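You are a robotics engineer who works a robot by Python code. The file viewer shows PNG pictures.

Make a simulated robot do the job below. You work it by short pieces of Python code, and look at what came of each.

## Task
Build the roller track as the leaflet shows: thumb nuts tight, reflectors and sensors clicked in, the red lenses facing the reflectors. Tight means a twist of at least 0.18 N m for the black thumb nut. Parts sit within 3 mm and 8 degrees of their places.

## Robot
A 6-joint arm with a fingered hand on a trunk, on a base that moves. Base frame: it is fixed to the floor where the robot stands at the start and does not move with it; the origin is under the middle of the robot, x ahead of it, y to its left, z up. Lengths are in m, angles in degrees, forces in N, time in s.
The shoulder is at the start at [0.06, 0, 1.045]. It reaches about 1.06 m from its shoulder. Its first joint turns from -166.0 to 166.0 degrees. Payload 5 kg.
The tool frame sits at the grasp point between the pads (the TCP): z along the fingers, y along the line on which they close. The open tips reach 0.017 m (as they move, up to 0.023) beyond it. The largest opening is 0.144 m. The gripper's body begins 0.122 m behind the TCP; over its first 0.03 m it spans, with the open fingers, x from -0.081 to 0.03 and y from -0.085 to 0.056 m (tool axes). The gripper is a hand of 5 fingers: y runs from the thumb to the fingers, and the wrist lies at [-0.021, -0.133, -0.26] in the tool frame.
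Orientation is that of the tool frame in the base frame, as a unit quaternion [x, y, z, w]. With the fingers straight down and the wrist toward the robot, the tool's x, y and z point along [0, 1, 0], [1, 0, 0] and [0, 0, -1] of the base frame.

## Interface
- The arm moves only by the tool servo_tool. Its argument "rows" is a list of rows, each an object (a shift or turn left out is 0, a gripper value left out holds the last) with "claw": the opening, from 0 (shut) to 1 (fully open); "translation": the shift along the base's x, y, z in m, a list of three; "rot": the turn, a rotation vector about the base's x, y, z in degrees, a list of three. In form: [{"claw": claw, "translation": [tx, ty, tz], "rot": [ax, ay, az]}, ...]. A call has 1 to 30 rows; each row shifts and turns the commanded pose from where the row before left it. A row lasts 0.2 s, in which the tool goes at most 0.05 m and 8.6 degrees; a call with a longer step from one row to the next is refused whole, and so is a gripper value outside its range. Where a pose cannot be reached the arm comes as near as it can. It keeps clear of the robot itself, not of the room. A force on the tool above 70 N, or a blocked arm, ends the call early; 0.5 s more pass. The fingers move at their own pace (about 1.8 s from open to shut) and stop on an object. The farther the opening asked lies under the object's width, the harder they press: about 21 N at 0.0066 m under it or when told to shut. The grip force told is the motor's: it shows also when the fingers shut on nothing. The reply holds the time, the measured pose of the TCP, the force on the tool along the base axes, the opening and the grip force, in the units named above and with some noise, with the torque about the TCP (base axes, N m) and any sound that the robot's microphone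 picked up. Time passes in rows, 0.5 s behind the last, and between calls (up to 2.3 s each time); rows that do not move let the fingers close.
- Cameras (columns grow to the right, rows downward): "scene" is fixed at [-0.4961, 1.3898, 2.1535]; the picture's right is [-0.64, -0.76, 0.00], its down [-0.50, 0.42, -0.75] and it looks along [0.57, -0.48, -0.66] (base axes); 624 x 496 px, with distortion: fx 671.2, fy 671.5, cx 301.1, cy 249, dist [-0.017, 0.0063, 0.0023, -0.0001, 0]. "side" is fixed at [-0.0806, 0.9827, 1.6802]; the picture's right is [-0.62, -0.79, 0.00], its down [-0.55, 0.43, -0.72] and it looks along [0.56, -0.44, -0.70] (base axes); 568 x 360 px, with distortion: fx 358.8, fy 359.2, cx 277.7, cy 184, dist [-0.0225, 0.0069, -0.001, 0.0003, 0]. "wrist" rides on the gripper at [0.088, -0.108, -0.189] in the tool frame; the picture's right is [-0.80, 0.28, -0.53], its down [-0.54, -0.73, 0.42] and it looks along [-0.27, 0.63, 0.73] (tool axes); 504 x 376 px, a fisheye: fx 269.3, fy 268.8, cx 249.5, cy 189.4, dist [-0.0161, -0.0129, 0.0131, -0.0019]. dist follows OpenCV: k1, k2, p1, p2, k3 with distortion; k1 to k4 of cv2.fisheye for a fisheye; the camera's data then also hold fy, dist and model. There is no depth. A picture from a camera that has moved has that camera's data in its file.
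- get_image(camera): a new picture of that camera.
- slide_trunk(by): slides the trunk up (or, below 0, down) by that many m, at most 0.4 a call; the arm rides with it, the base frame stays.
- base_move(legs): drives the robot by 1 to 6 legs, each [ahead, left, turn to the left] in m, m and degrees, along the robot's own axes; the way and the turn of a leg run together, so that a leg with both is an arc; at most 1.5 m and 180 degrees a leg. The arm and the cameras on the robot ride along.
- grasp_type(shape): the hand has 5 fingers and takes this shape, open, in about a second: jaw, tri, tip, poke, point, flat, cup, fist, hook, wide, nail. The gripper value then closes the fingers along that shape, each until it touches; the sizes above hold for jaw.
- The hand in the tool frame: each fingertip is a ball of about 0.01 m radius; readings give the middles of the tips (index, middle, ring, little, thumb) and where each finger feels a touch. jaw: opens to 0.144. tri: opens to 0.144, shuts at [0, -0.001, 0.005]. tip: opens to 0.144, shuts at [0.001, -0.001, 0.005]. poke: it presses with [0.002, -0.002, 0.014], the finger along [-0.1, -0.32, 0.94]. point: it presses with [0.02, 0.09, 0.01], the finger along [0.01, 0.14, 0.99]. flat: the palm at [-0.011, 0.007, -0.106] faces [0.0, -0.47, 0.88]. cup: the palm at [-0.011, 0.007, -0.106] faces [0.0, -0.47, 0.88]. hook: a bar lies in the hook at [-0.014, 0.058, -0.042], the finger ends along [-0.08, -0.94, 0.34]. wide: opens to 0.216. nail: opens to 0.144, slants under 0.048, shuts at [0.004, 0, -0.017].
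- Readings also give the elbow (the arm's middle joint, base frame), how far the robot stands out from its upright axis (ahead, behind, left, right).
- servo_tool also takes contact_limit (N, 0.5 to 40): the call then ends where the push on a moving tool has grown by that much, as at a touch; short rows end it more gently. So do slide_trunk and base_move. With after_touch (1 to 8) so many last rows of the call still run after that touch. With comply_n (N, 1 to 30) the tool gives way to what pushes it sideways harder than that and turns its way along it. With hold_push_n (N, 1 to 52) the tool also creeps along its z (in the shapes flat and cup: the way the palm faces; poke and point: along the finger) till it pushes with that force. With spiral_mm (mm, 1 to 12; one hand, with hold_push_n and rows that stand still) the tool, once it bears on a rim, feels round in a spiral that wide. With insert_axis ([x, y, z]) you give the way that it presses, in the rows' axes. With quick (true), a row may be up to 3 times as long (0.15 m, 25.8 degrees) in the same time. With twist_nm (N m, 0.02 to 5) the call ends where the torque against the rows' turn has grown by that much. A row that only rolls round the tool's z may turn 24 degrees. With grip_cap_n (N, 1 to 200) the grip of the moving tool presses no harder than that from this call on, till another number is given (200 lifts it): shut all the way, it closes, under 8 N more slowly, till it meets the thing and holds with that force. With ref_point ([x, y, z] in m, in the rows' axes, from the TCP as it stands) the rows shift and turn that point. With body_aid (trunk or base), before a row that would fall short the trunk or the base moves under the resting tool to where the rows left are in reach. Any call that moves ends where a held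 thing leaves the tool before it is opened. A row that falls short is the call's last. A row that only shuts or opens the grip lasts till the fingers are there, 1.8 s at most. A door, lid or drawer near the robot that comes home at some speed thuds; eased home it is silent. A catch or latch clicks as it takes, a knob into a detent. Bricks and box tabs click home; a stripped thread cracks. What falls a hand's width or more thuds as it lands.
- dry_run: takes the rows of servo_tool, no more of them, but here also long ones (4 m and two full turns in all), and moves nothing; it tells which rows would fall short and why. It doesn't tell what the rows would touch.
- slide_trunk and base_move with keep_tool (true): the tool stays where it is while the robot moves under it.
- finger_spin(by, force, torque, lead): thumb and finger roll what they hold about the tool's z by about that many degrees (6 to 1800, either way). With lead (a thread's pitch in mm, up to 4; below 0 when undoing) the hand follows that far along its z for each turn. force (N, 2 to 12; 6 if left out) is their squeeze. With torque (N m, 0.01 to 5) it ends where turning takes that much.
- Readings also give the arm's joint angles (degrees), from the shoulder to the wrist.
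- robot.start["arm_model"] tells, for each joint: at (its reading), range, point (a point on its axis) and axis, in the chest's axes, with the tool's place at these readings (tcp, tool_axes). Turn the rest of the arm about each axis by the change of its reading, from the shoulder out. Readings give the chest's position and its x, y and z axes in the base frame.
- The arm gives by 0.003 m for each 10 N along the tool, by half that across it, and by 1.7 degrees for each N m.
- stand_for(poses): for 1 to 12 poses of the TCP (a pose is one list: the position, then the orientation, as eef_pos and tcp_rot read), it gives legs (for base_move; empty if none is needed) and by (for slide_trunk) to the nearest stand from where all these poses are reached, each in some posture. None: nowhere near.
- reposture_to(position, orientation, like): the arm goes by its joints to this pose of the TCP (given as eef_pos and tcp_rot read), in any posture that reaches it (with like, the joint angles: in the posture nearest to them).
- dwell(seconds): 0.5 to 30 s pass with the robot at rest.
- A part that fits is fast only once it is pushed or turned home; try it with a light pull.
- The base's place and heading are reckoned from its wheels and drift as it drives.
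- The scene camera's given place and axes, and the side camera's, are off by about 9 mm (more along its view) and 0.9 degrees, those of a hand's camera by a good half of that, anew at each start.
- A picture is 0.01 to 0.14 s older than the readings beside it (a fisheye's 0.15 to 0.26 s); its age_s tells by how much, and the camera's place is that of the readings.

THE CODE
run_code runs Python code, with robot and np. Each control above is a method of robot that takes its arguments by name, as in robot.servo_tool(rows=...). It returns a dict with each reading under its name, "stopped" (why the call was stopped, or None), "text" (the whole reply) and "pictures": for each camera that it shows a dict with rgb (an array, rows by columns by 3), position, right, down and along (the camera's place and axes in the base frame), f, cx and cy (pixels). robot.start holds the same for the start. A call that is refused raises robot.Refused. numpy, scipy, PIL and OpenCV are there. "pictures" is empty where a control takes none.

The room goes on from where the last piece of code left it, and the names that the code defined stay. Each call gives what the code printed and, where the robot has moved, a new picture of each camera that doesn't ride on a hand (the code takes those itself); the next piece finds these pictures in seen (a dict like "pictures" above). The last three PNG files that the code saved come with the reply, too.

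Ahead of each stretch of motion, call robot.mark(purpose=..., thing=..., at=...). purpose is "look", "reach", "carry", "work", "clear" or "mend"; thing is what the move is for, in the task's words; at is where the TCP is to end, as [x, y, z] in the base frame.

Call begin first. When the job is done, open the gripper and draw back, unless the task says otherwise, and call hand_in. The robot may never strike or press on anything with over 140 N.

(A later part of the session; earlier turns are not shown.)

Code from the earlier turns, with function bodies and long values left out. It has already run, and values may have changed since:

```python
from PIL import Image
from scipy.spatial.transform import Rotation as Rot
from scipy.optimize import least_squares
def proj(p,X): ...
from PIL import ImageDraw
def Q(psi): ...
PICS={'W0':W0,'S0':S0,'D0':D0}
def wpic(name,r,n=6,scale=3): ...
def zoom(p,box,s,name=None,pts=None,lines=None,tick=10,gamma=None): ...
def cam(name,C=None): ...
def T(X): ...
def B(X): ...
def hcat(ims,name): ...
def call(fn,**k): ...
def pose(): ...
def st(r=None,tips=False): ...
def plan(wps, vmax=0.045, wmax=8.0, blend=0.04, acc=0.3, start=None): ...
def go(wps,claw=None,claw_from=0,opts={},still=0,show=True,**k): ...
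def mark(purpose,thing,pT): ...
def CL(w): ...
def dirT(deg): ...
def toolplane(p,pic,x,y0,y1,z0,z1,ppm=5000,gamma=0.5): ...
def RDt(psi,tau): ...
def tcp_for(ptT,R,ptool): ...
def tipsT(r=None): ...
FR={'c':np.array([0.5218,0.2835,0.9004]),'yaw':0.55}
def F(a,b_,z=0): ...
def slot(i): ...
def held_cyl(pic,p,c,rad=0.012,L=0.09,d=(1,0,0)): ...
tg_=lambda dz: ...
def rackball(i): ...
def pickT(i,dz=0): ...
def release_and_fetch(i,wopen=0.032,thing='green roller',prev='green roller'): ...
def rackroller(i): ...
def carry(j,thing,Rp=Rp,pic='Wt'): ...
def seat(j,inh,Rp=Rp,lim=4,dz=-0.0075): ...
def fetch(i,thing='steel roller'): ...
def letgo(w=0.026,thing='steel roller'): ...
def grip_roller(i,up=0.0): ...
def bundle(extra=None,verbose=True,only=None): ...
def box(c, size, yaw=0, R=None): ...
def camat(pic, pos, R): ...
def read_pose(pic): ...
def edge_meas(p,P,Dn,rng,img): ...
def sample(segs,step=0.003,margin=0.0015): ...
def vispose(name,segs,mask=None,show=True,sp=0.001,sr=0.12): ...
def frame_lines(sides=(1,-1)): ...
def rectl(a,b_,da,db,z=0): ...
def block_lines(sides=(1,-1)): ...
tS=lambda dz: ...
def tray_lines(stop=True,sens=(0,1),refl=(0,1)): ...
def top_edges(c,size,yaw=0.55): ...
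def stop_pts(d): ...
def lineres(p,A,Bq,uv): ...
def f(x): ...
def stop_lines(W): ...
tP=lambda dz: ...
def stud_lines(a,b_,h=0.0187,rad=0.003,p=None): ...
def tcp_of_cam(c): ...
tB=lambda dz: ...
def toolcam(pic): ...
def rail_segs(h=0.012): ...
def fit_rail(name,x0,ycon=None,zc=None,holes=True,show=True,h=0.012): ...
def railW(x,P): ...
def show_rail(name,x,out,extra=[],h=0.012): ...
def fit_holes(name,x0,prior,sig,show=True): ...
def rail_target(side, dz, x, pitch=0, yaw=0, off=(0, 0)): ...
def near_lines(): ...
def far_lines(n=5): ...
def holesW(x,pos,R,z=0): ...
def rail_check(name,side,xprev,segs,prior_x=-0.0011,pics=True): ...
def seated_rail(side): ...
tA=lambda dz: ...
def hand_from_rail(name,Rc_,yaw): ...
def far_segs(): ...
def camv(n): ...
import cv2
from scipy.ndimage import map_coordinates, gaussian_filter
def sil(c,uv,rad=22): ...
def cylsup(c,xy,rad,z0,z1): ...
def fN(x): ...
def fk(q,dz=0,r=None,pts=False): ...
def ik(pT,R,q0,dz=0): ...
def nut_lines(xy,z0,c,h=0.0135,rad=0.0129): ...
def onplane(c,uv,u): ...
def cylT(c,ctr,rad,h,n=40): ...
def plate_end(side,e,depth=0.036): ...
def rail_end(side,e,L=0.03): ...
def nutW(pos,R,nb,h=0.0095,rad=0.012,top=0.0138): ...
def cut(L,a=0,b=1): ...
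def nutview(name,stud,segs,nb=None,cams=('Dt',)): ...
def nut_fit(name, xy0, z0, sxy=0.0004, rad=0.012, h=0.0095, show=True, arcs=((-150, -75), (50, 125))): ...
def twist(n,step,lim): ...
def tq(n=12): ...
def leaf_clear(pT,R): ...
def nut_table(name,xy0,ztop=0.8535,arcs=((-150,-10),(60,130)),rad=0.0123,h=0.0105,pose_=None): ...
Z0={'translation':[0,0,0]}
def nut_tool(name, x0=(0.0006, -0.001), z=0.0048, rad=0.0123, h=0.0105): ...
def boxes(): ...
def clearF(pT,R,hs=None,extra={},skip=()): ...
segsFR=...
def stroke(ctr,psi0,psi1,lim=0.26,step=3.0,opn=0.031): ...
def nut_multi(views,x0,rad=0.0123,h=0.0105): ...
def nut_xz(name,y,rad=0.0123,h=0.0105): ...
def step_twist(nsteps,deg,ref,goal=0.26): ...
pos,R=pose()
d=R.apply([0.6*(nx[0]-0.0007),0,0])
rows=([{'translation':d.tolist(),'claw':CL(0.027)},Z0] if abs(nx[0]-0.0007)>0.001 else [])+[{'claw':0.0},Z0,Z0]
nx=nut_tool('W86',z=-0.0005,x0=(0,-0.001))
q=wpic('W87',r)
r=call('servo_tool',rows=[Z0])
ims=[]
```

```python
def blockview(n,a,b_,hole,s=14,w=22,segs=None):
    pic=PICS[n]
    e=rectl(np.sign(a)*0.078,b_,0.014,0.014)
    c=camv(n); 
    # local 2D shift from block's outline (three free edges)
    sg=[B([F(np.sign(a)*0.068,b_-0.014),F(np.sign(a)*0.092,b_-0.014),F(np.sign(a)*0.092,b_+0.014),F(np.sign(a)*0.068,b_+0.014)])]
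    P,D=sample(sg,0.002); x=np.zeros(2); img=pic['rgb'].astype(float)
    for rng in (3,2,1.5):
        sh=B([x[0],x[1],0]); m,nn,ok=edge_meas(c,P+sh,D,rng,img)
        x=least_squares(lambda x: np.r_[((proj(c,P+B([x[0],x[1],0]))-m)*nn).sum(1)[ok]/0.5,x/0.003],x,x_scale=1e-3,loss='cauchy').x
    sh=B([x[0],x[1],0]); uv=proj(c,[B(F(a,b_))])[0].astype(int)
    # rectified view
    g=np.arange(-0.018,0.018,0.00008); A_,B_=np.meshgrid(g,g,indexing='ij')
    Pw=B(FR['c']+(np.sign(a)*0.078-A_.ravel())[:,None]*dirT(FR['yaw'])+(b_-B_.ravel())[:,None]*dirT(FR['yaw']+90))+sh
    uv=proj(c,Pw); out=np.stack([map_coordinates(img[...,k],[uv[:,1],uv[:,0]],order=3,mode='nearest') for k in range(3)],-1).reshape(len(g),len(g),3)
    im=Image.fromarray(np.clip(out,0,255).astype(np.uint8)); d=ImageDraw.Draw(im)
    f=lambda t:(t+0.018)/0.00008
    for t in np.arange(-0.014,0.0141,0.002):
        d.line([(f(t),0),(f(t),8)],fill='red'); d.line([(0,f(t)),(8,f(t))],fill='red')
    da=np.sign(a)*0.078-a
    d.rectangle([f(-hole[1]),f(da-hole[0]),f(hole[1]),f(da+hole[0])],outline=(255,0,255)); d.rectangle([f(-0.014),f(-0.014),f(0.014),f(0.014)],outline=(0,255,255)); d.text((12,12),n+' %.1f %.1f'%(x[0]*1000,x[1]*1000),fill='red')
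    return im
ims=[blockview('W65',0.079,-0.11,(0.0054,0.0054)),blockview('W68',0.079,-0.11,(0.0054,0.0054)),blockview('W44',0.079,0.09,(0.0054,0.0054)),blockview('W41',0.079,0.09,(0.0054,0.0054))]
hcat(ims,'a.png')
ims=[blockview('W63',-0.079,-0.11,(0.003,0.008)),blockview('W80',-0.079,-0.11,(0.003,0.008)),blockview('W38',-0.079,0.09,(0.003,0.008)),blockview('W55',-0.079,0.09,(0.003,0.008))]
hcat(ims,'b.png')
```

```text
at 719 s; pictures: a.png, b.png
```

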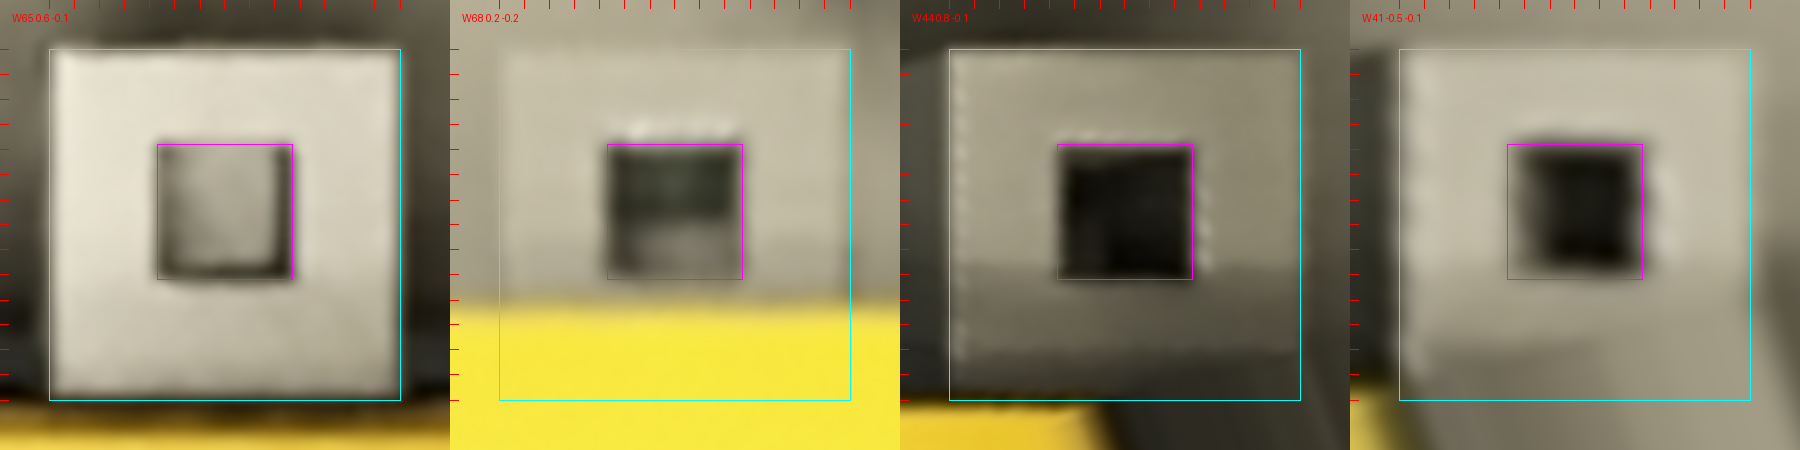

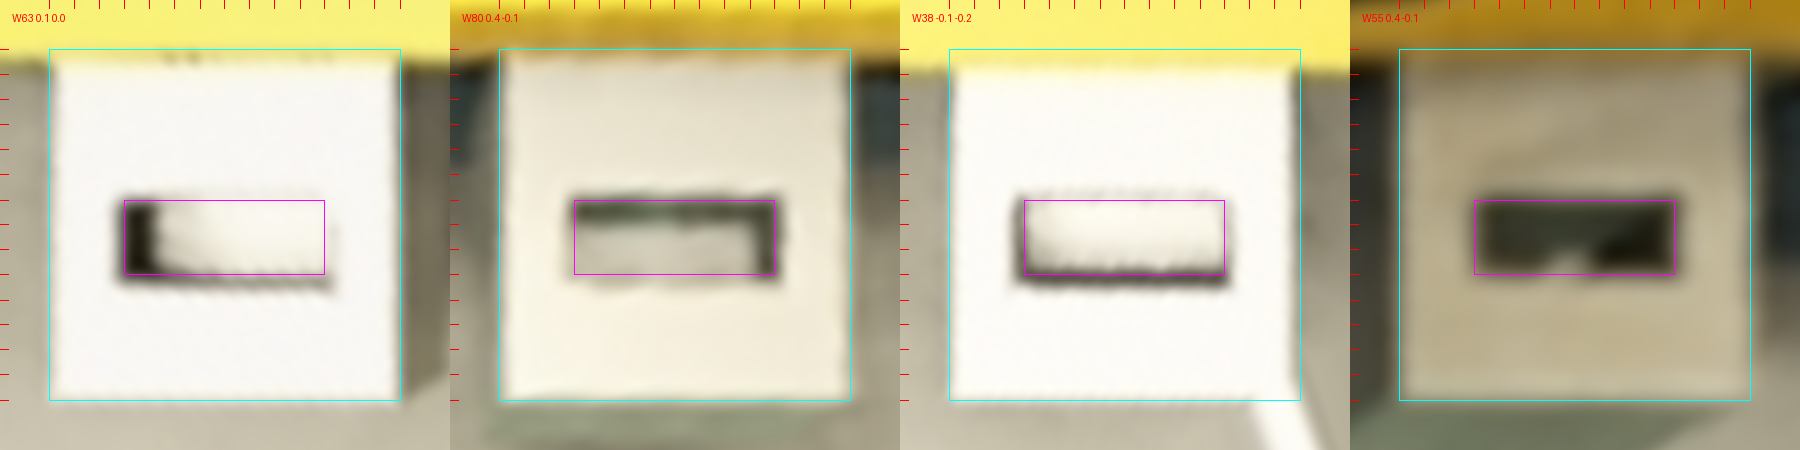

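```python
p0=T(pose()[0])
mark('clear','thumb nut 4',p0+[0,0,0.035])
r=call('servo_tool',rows=[{'claw':CL(0.034)}]); st(r)
SEN=[np.array([0.6263,-0.0313,0.8985]),np.array([0.6268,-0.0813,0.8985])]
REF=[np.array([0.5828,-0.0318,0.8985]),np.array([0.5832,-0.0818,0.8985])]
Rs=RDt(-1.0,3.3); PS=np.array([0.0005,-0.0015,0.005])
tgt=tcp_for(SEN[0]-[0,0,0.008],Rs,PS)
mark('reach','blue sensor 1',tgt)
wps=[(p0+[0.0,-0.002,0.04],None),((tgt[0]-0.01,tgt[1]+0.008,0.96),Rs),((tgt[0],tgt[1],0.923),Rs)]
vm=[0.025,0.04,0.015]
pl,_,_=plan(wps,vmax=vm,blend=0.025); print([clearF(T(pp),RR)[0] for pp,RR,s_ in pl])
r=go(wps,claw=CL(0.023),claw_from=1.1,vmax=vm,blend=0.025); st(r,tips=True); print('cmd',tgt)
q=wpic('W88',r)
c=cam('W88'); zoom(c,(170,200,330,350),8,'b.png',lines=tray_lines(False),gamma=.7)
```

```text
t 720.2 T [0.4667 0.0971 0.9299] psi -35.36 zax [ 0.74 -0.71] F [0.8 0.4 0.3] M [ 0.017 -0.015 -0.02 ] w 0.0319 gf 0.1 stop None
    | mean force: [0.62, -0.46, -0.47]
    | joints allow a turn about the tool's z of: [220.0, 0.0]
[0.0114, 0.0245, 0.0311, 0.0353, 0.0575, 0.0715, 0.0914, 0.0993, 0.1, 0.101, 0.1018]
t 723.6 T [ 0.628  -0.0323  0.922 ] psi -1.10 zax [ 3.25 -0.13] F [ 0.6 -0.1 -0.6] M [ 0.012 -0.034  0.   ] w 0.0222 gf 0.0 stop None
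    | joints allow a turn about the tool's z of: [130.0, -50.0]
t 723.6 T [ 0.628  -0.0323  0.922 ] psi -1.10 zax [ 3.25 -0.13] F [ 0.6 -0.1 -0.6] M [ 0.012 -0.034  0.   ] w 0.0222 gf 0.0 stop None
    | joints allow a turn about the tool's z of: [130.0, -50.0]
    tips [[0.0012, 0.0212, 0.0067], [-0.0117, -0.0054, -0.0675], [-0.0356, -0.011, -0.0783], [-0.0516, -0.0112, -0.0876], [0.0001, -0.0231, 0.0041]] q [40.1, 28.1, 0.0, 77.6, 19.9, 54.3, -71.5]
cmd [ 0.6275 -0.0318  0.8956]
at 724 s; pictures: scene, side, W88.png, b.png
```

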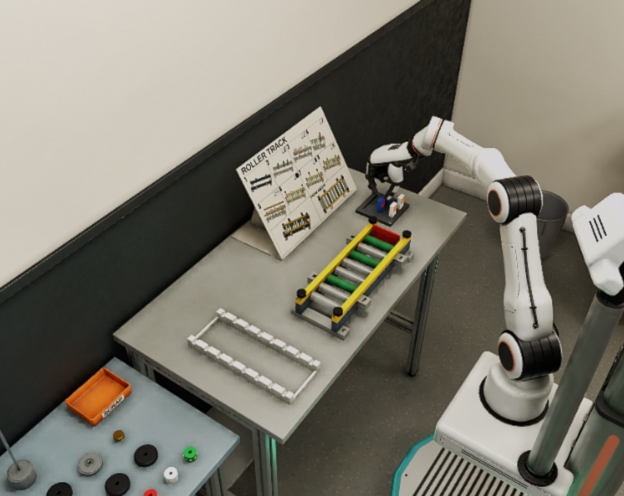

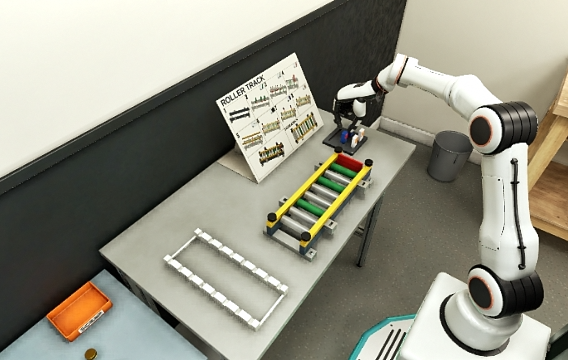

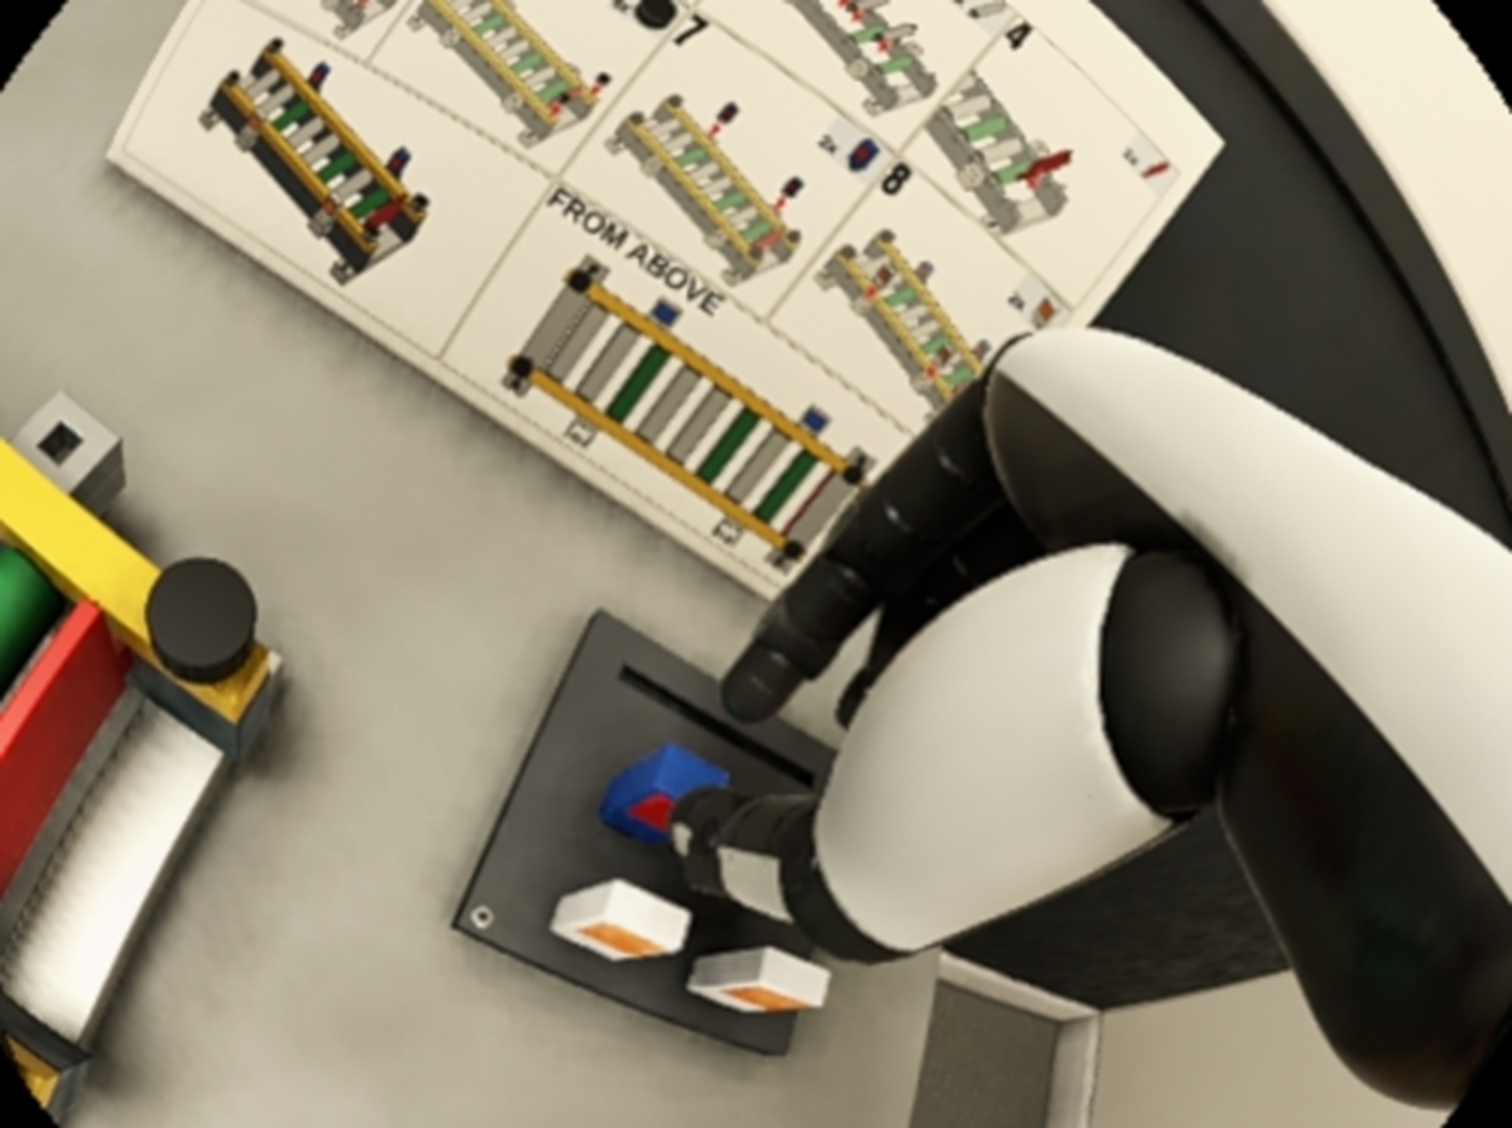

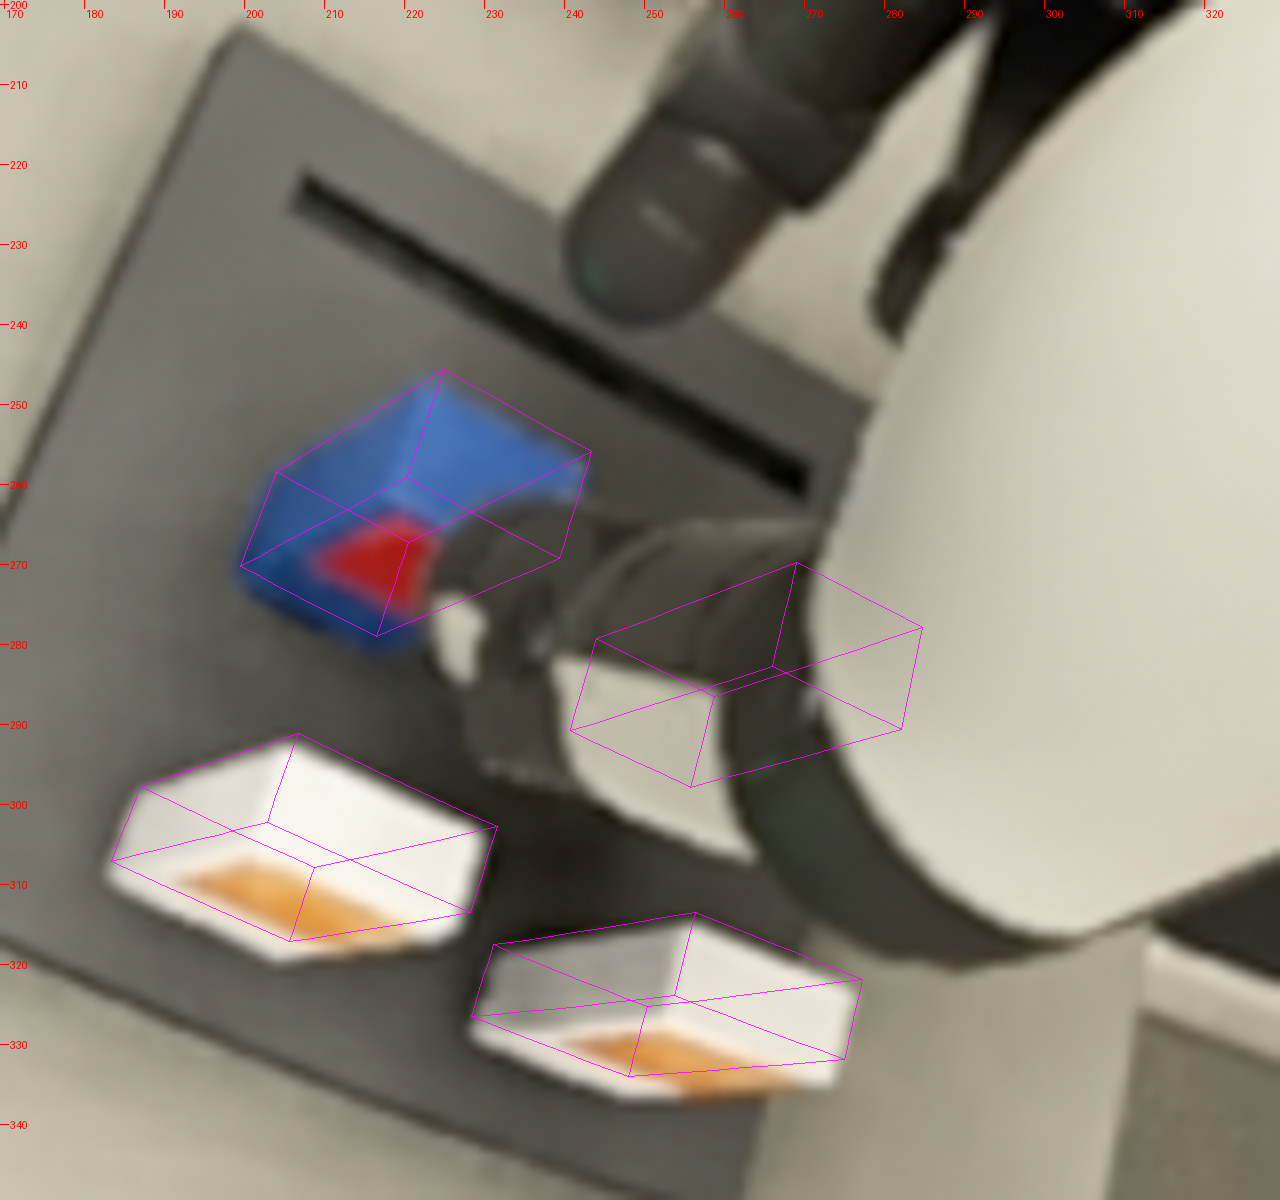

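```python
TIPMASK=np.zeros((376,504),np.uint8)
cv2.fillPoly(TIPMASK,[np.array([(219,275),(223,262),(232,257),(246,259),(268,261),(280,225),(262,236),(252,246),(240,243),(236,228),(255,195),(325,120),(360,105),(503,165),(503,375),(440,375),(400,275),(310,322),(285,325),(262,312),(226,300)],np.int32)],1)
def box_edges(c,size,Rm,eye,skip_bottom=False):
    # visible edges of a box; c centre, Rm rows = axes; same frame as eye
    s=np.array(size)/2; L=[]
    for ax in range(3):
        o=[k for k in range(3) if k!=ax]
        for a_ in (1,-1):
            for b_ in (1,-1):
                m=c+a_*s[o[0]]*Rm[o[0]]+b_*s[o[1]]*Rm[o[1]]; e=eye-m; e/=np.linalg.norm(e)
                f1,f2=a_*Rm[o[0]]@e,b_*Rm[o[1]]@e
                if max(f1,f2)>0.0: L.append((ax,a_,b_,min(f1,f2)<0))
    return L
def edge_pts(c,size,Rm,E,n=(5,7,12)):
    s=np.array(size)/2; P=[];D=[]
    for ax,a_,b_,sil_ in E:
        o=[k for k in range(3) if k!=ax]; m=c+a_*s[o[0]]*Rm[o[0]]+b_*s[o[1]]*Rm[o[1]]
        for t in np.linspace(-0.75,0.75,n[ax]): P.append(m+t*s[ax]*Rm[ax]); D.append(Rm[ax])
    return np.array(P),np.array(D)
RM0=np.array([dirT(0.55),dirT(90.55),[0,0,1]])
views=['W63','W65','W66','W71','W88']
if 'vis' not in PICS['W88']: PICS['W88']['vis']=read_pose(PICS['W88'])
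def parts_of(x):
    out=[]
    for i in range(4):
        sz=x[8:11] if i<2 else x[11:14]; top=x[14] if i<2 else x[15]
        out.append((np.array([x[2*i],x[2*i+1],top-sz[2]/2]),sz))
    return out
x=np.r_[SEN[0][:2],SEN[1][:2],REF[0][:2],REF[1][:2],0.014,0.02,0.046,0.01,0.024,0.046,0.8985,0.8985,np.zeros(3*len(views))]
x[-3:]=[0.0012,0,0]
def camx(n,sh): pos,R=PICS[n]['vis']; return camat(PICS[n],pos+B(sh),R)
for rng in (3,2,1.5):
    dat=[]
    for j,n in enumerate(views):
        c=camx(n,x[16+3*j:19+3*j]); img=PICS[n]['rgb'].astype(float)
        for i,(ct,sz) in enumerate(parts_of(x)):
            E=box_edges(ct,sz,RM0,T(c['position'])); P,D=edge_pts(ct,sz,RM0,E)
            m,nn,ok=edge_meas(c,B(P),B(D),rng,img); ui=np.clip(np.round(m).astype(int),0,[503,375]); ok&=TIPMASK[ui[:,1],ui[:,0]]==0
            dat.append((j,n,i,E,m,nn,ok))
    def f(x):
        ps=parts_of(x); cs=[camx(n,x[16+3*j:19+3*j]) for j,n in enumerate(views)]
        return np.concatenate([((proj(cs[j],B(edge_pts(*ps[i],RM0,E)[0]))-m)*nn).sum(1)[ok]/0.6 for j,n,i,E,m,nn,ok in dat]+[x[16:]/np.r_[np.full(12,0.0003),np.full(3,0.001)]])
    res=least_squares(f,x,x_scale=1e-3,loss='cauchy'); x=res.x
print(np.round(x[:16],4)); print(np.round(x[16:].reshape(-1,3)*1000,1), np.median(np.abs(res.fun))*.6)
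xT=x
c=camx('W88',x[-3:]); L=[]
for ct,sz in parts_of(x): L+=box(ct,sz,0.55)
zoom(c,(170,230,290,350),10,'b.png',lines=L,gamma=.7)
```

```text
[ 0.6264 -0.0316  0.6271 -0.0822  0.583  -0.032   0.5834 -0.0826  0.016   0.0204  0.04    0.0122  0.0236  0.0407  0.8973  0.8976]
[[-0.1  0.1 -0.1]
 [-0.1 -0.1  1.2]
 [-0.  -0.8 -0. ]
 [ 0.4  0.2  0. ]
 [ 2.1 -1.1  0.2]] 0.30760982639169493
at 724 s; pictures: b.png
```

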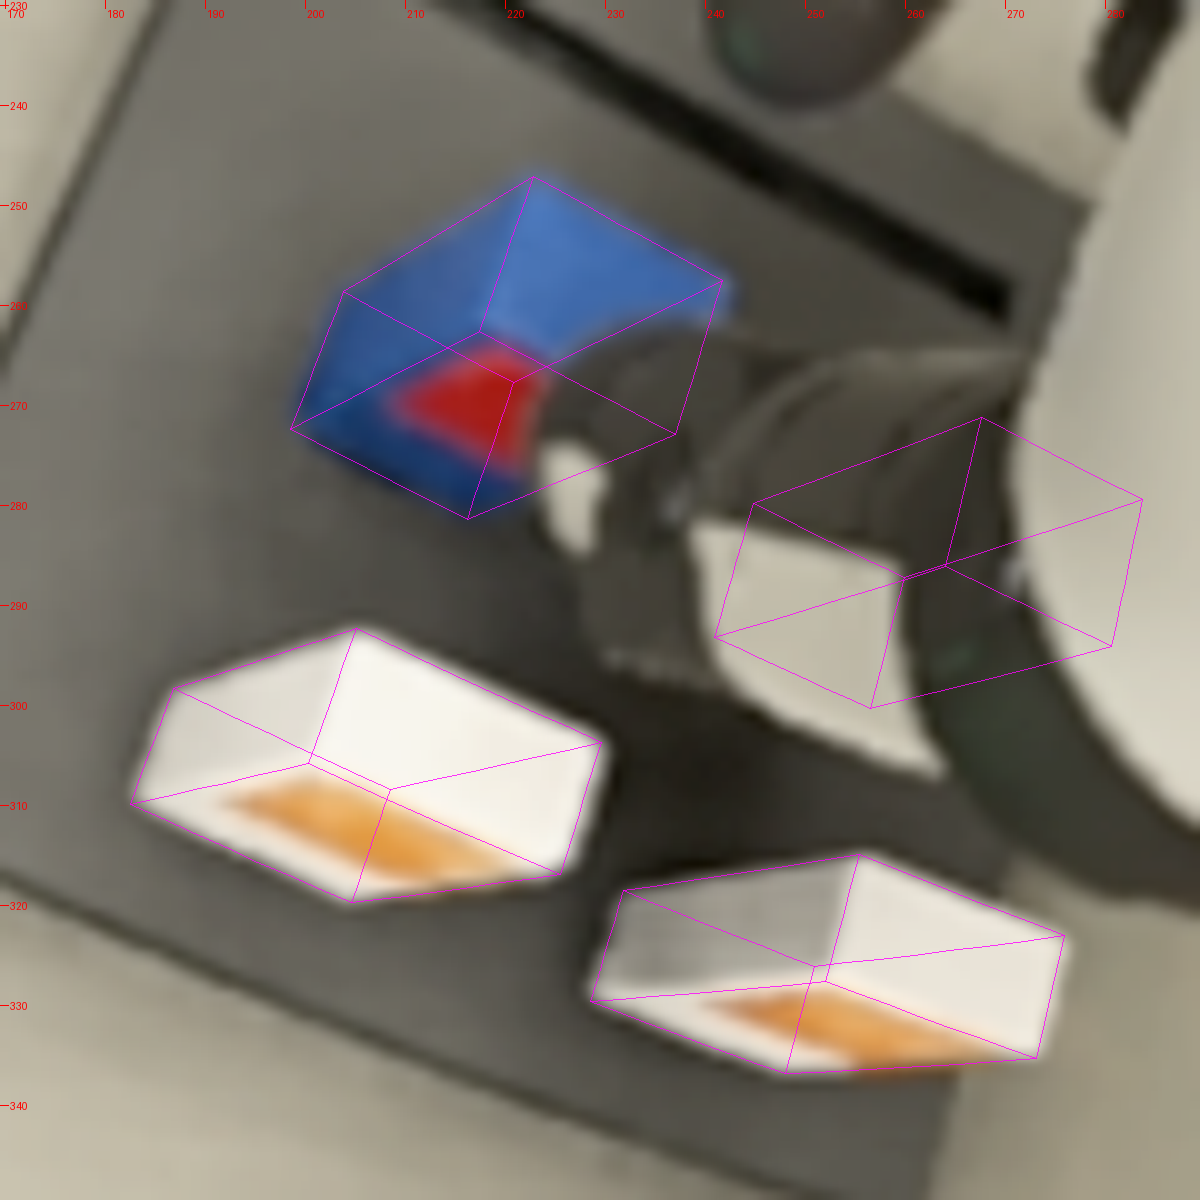

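```python
PARTS={'S1':(np.array([xT[0],xT[1],0.8973]),np.array([0.016,0.0202,0.040])),'S2':(np.array([xT[2],xT[3],0.8973]),np.array([0.016,0.0202,0.040])),
       'R1':(np.array([xT[4],xT[5],0.8975]),np.array([0.012,0.0238,0.040])),'R2':(np.array([xT[6],xT[7],0.8975]),np.array([0.012,0.0238,0.040]))}
def tray_pose(name,keys,x0=(0,0,0),show=True):
    pic=PICS[name]; pos,R=read_pose(pic); img=pic['rgb'].astype(float); x=np.array(x0,float)
    for rng in (3,2,1.5):
        c=camat(pic,pos+B(x),R); dat=[]
        for k in keys:
            top,sz=PARTS[k]; ct=top-[0,0,sz[2]/2]; E=box_edges(ct,sz,RM0,T(c['position'])); P,D=edge_pts(ct,sz,RM0,E)
            m,nn,ok=edge_meas(c,B(P),B(D),rng,img); ui=np.clip(np.round(m).astype(int),0,[503,375]); ok&=TIPMASK[ui[:,1],ui[:,0]]==0; dat.append((B(P),m,nn,ok))
        f=lambda x: np.concatenate([((proj(camat(pic,pos+B(x),R),P)-m)*nn).sum(1)[ok]/0.6 for P,m,nn,ok in dat]+[x/[0.0015,0.0015,0.0006]])
        res=least_squares(f,x,x_scale=1e-3,loss='cauchy'); x=res.x
    pic['vis']=(pos+B(x),R); c=camv(name)
    print(name,'shift',np.round(x*1000,1),'TCP',np.round(T(pos)+x,4),'med',round(float(np.median(np.abs(res.fun)))*.6,2),{k:np.round(R.inv().apply(B(PARTS[k][0])-pos-B(x))*1000,1).tolist() for k in keys[:1]})
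    if show:
        L=[]
        for k in keys: top,sz=PARTS[k]; L+=box(top-[0,0,sz[2]/2],sz,0.55)
        zoom(c,(180,210,300,350),8,name+'.png',lines=L,gamma=.7)
    return pic['vis']
pos,R=tray_pose('W88',['S1','R1','R2'],x0=(0.002,-0.001,0),show=False)
tgt=tcp_for(PARTS['S1'][0]+[0.0008,0,-0.008],Rs,PS)
r=go([((tgt[0],tgt[1],0.916),Rs),(tgt,Rs)],start=(pos,R),vmax=0.005,acc=1,blend=0,opts=dict(contact_limit=2.5)); st(r,tips=True)
q=wpic('W89',r); pos,R=tray_pose('W89',['S1','R1','R2'],x0=(0.001,-0.001,0))
```

```text
W88 shift [ 2.2 -1.2 -0.1] TCP [ 0.6301 -0.0333  0.922 ] med 0.29 {'S1': [1.7, -5.1, 24.4]}
t 725.3 T [ 0.6278 -0.0296  0.8942] psi -0.94 zax [3.12 0.05] F [-0.5 -0.5  0.1] M [0.005 0.019 0.01 ] w 0.0222 gf 0.0 stop None
    | joints allow a turn about the tool's z of: [30.0, -60.0]
t 725.3 T [ 0.6278 -0.0296  0.8942] psi -0.94 zax [3.12 0.05] F [-0.5 -0.5  0.1] M [0.005 0.019 0.01 ] w 0.0222 gf 0.0 stop None
    | joints allow a turn about the tool's z of: [30.0, -60.0]
    tips [[0.0012, 0.0212, 0.0067], [-0.0117, -0.0054, -0.0675], [-0.0356, -0.011, -0.0783], [-0.0516, -0.0112, -0.0876], [0.0001, -0.0231, 0.0041]] q [40.0, 28.7, 0.0, 80.6, 23.0, 50.8, -73.3]
W89 shift [ 1.5 -0.8 -0.2] TCP [ 0.6285 -0.0307  0.8941] med 0.38 {'S1': [-1.0, -1.9, -3.4]}
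at 725 s; pictures: scene, side, W89.png
```

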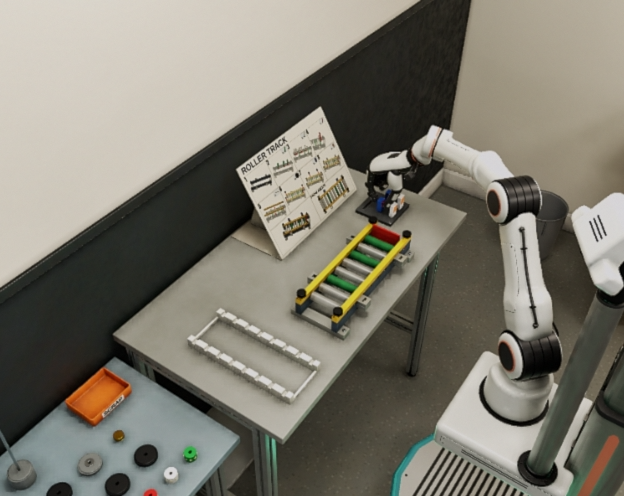

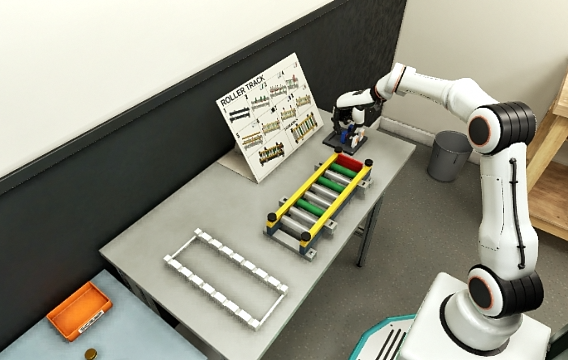

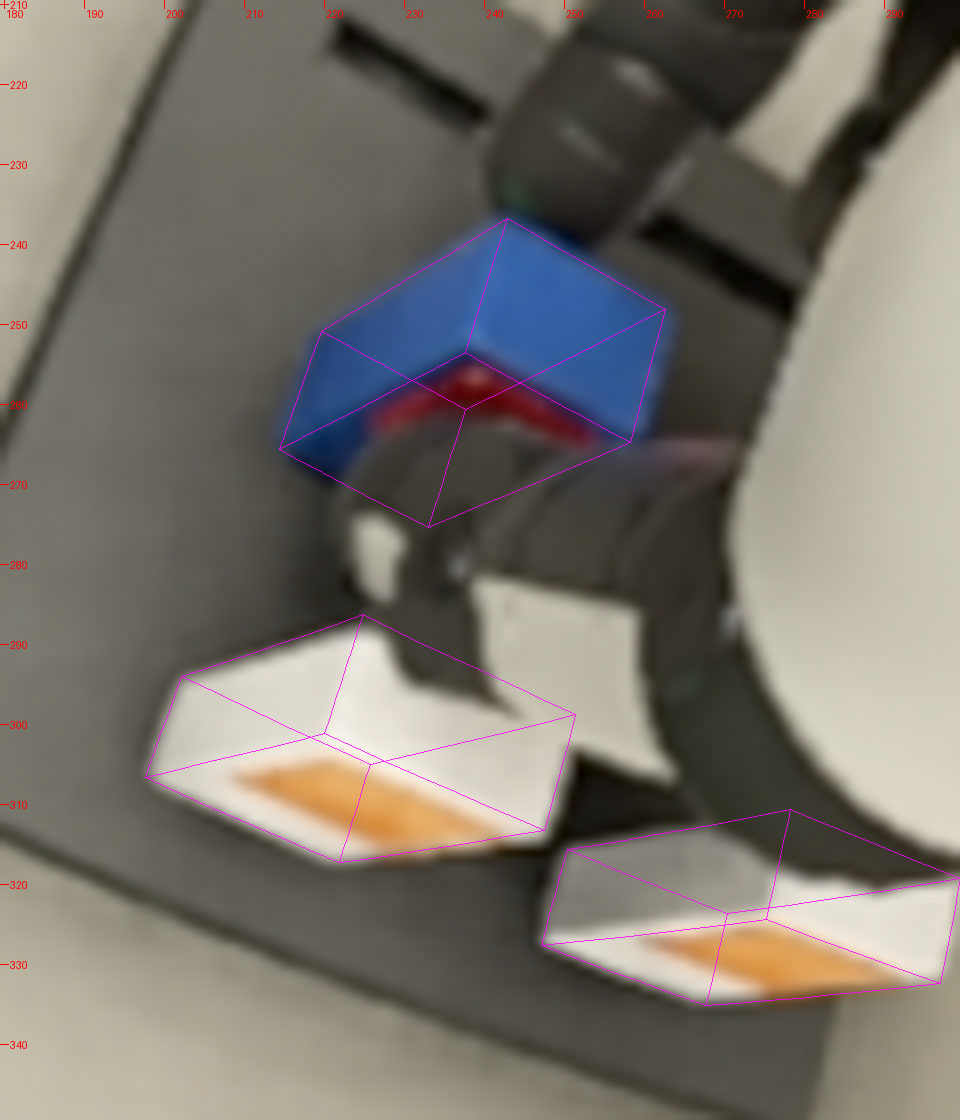

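```python
r=call('servo_tool',rows=[{'translation':B([0,-0.0005,0]).tolist()},{'claw':0.0},Z0],grip_cap_n=21); st(r,tips=True)
q=wpic('W90',r); pos,R=tray_pose('W90',['S1','R1','R2'],x0=(0.001,-0.001,0))
HOLE={'S1':F(0.079,0.09),'S2':F(0.079,-0.11),'R1':F(-0.0792,0.09),'R2':F(-0.0792,-0.11)}
ok=r['grasp_force']>15 and r['touch'][0] and r['touch'][4]
if ok:
    p0=T(pose()[0]); off=p0-PARTS['S1'][0]+[0.0015,-0.0008,0]
    tp=HOLE['S1']+[0,0,0.058+0.007]+off
    mark('carry','blue sensor 1',tp-[0,0,0.022])
    r=go([(p0+[0,0,0.022],None)],vmax=0.005,acc=0.6,opts=dict(contact_limit=12))
    q=wpic('W91',r); zoom(q,(180,210,300,350),8,'W91.png',gamma=.7)
```

```text
t 726.9 T [ 0.6277 -0.0301  0.8939] psi -1.10 zax [ 3.09 -0.11] F [-0.8  0.2 -0.1] M [-0.015 -0.017  0.   ] w 0.0106 gf 20.5 stop None
    | mean force: [-0.42, -0.43, 0.1]
    | touch: [[0.0014, 0.0076, 0.0046], -, -, -, [-0.0002, -0.0099, 0.0047]]
    | joints allow a turn about the tool's z of: [30.0, -60.0]
    tips [[0.0011, 0.0143, 0.0056], [-0.0117, -0.0055, -0.0791], [-0.0354, -0.0083, -0.0888], [-0.0522, -0.0101, -0.0967], [-0.0009, -0.0164, 0.0043]] q [40.0, 28.7, 0.0, 80.6, 22.9, 50.8, -73.3]
W90 shift [ 0.8 -1.7  0.1] TCP [ 0.6277 -0.032   0.8941] med 0.42 {'S1': [0.3, -1.1, -3.3]}
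t 728.4 T [ 0.6267 -0.0305  0.9161] psi -0.94 zax [ 3.18 -0.04] F [ 0.3 -0.5 -1.1] M [-0.056 -0.016  0.03 ] w 0.0106 gf 21.2 stop None
    | touch: [[0.0012, 0.0074, 0.0053], -, -, -, [-0.0004, -0.0085, 0.005]]
    | joints allow a turn about the tool's z of: [130.0, -50.0]
at 728 s; pictures: scene, side, W90.png, W91.png
```

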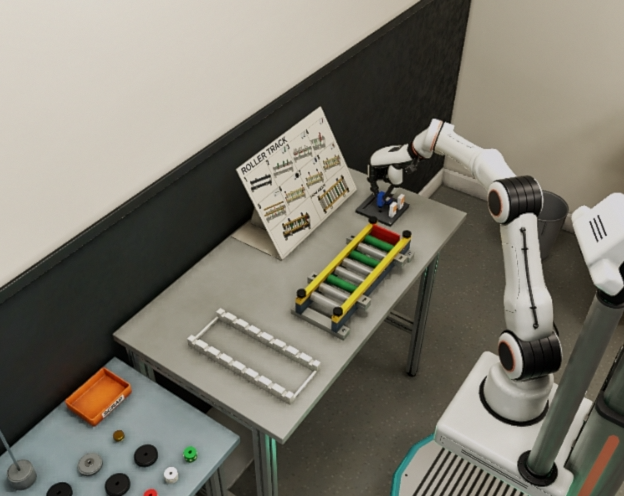

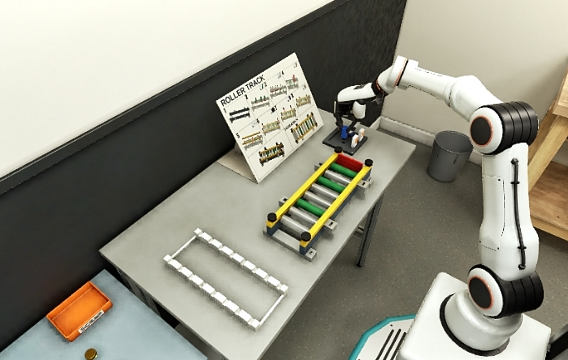

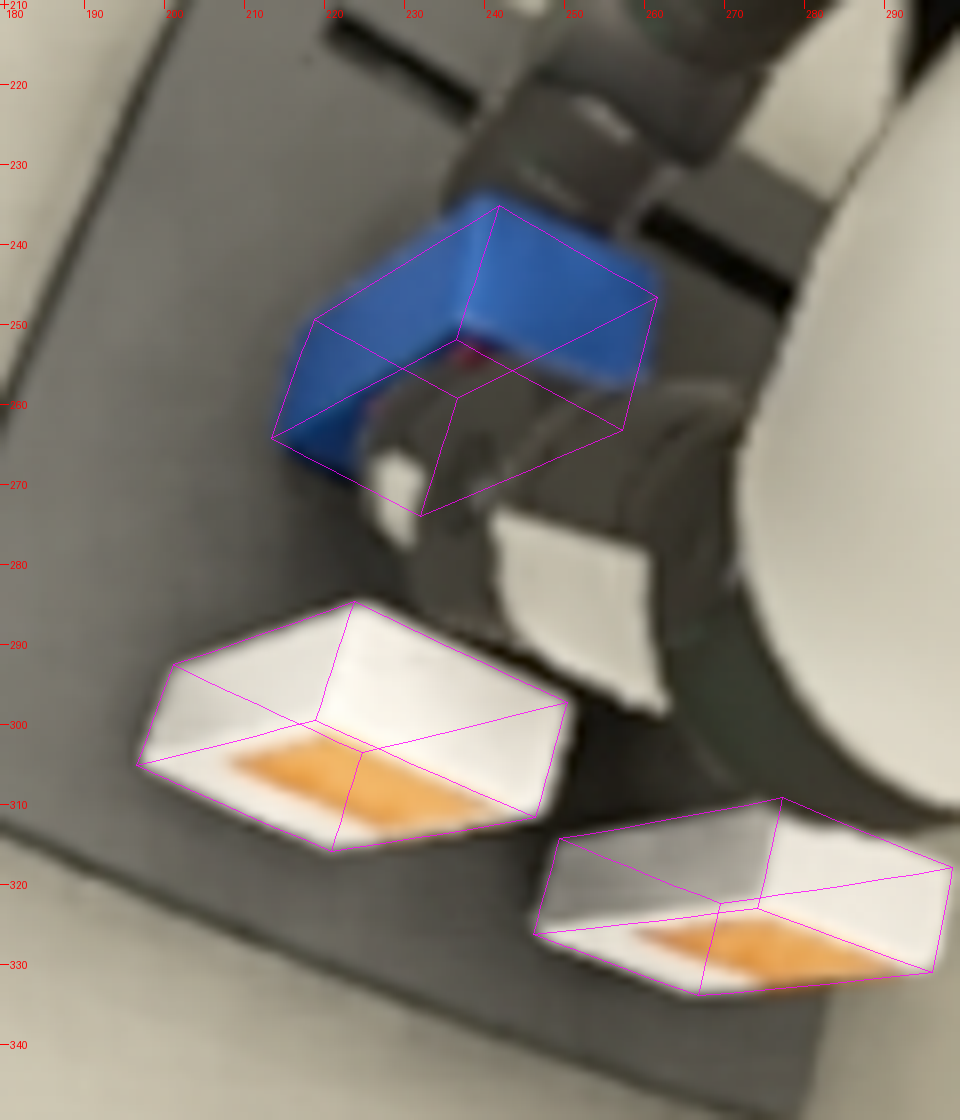

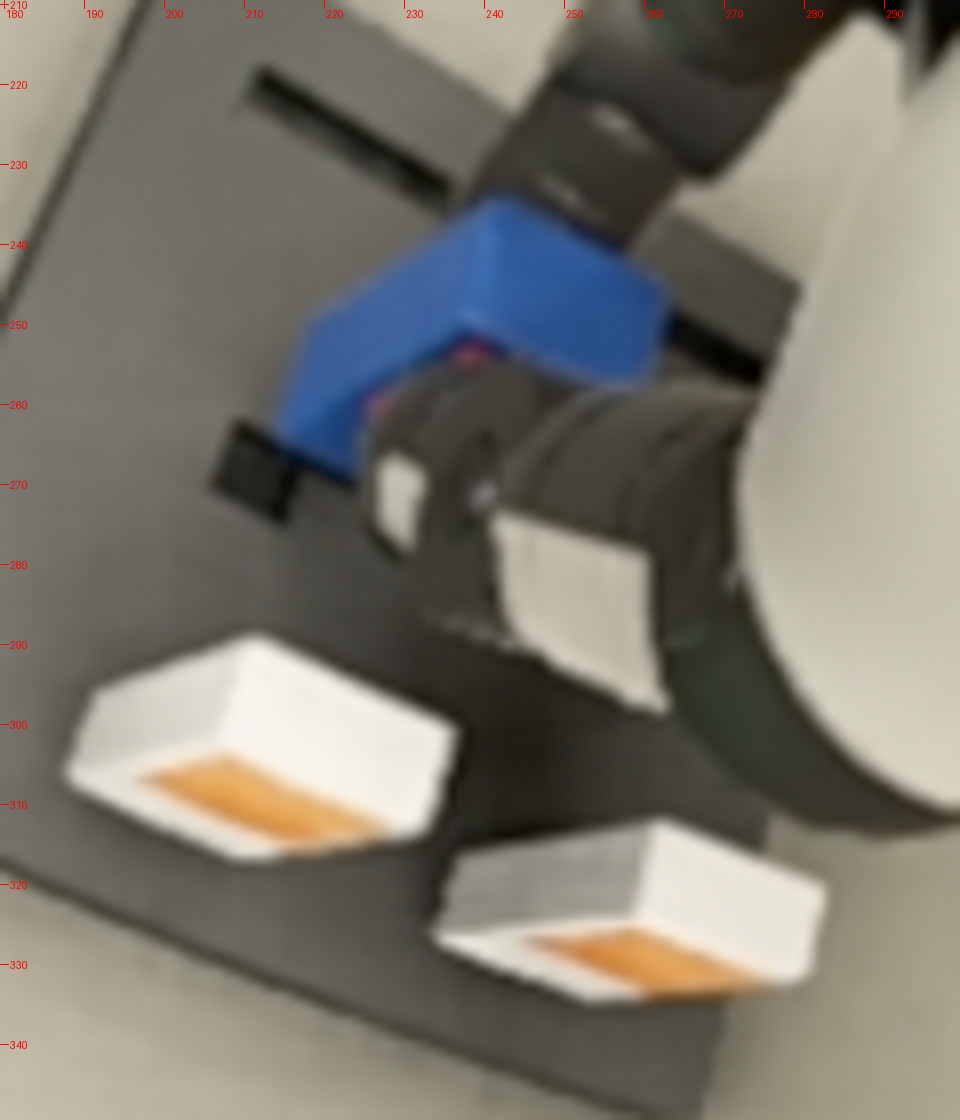

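```python
TIPMASK2=np.zeros((376,504),np.uint8)
cv2.fillPoly(TIPMASK2,[np.array([(222,275),(223,260),(232,252),(241,252),(250,256),(270,255),(280,225),(262,236),(255,195),(325,120),(360,105),(503,165),(503,375),(440,375),(400,275),(310,322),(285,325),(262,312),(226,300)],np.int32)],1)
def part_frame(x):
    # x: top centre (tool) and rotation vector (deg); rows of Rm: thin axis (y), wide axis (x), up (-z)
    Rp=Rot.from_rotvec(np.radians(x[3:6])); return x[:3],np.array([Rp.apply([0,1,0]),Rp.apply([1,0,0]),Rp.apply([0,0,-1])])
def part_pt(x,depth): t,Rm=part_frame(x); return t-depth*Rm[2]
def fit_part(name,key,x0,ymid=None,mask=None,show=True,sz_=0.0004,srot=3):
    mask=TIPMASK2 if mask is None else mask
    pic=PICS[name]; c=toolcam(pic); img=pic['rgb'].astype(float); sz=PARTS[key][1]; x=np.array(x0,float); x0=x.copy()
    def geo(x): t,Rm=part_frame(x); return t-sz[2]/2*Rm[2],Rm
    for rng in (3,2,1.5):
        ct,Rm=geo(x); E=box_edges(ct,sz,Rm,np.array(c['position'])); P,D=edge_pts(ct,sz,Rm,E,n=(8,10,16))
        m,nn,ok=edge_meas(c,P,D,rng,img); ui=np.clip(np.round(m).astype(int),0,[503,375]); ok&=mask[ui[:,1],ui[:,0]]==0
        def f(x):
            ct,Rm=geo(x); o=[((proj(c,edge_pts(ct,sz,Rm,E,n=(8,10,16))[0])-m)*nn).sum(1)[ok]/0.7,[(x[2]-x0[2])/sz_],(x[3:]-x0[3:])/srot]
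            if ymid is not None: o.append([(part_pt(x,0.005-x[2])[1]-ymid)/0.0005])
            return np.concatenate(o)
        res=least_squares(f,x,x_scale=[1e-3]*3+[1]*3,loss='cauchy'); x=res.x
    print(name,'top mm',np.round(x[:3]*1000,1),'rot',np.round(x[3:],1),'peg(52) mm',np.round(part_pt(x,0.052)*1000,1),'n',ok.sum(),'med',round(float(np.median(np.abs(res.fun)))*.7,2))
    if show:
        ct,Rm=geo(x); s=sz/2; L=[]
        for ax,a_,b_,_ in E:
            o=[k for k in range(3) if k!=ax]; mm=ct+a_*s[o[0]]*Rm[o[0]]+b_*s[o[1]]*Rm[o[1]]; L.append(np.array([mm-s[ax]*Rm[ax],mm+s[ax]*Rm[ax]]))
        return x,zoom(c,(200,222,275,290),11,lines=L,gamma=.7)
    return x,None
x0=np.array([0.0,-0.001,-0.0033,3.1,0,0])
print(R.inv().apply([0,0,-1]), part_frame(x0)[1][2])
x89,i0=fit_part('W89','S1',x0,mask=TIPMASK)
x90,i1=fit_part('W90','S1',x0); x91,i2=fit_part('W91','S1',x0,ymid=-0.0008)
hcat([i0,i2],'a.png')
```

```text
[ 0.0001 -0.0539  0.9985] [ 0.      0.0541 -0.9985]
W89 top mm [-1.4 -1.4 -3.5] rot [ 5.3  1.8 -1.3] peg(52) mm [ 0.1 -6.3 48.3] n 53 med 0.13
W90 top mm [ 1.8  0.6 -3.4] rot [ 5.1 -1.5 -7.8] peg(52) mm [ 0.1 -3.9 48.4] n 58 med 0.22
W91 top mm [-0.2  0.5 -3.6] rot [ 5.3  1.4 -3.2] peg(52) mm [ 0.9 -4.3 48.1] n 50 med 0.13
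at 728 s; pictures: a.png
```

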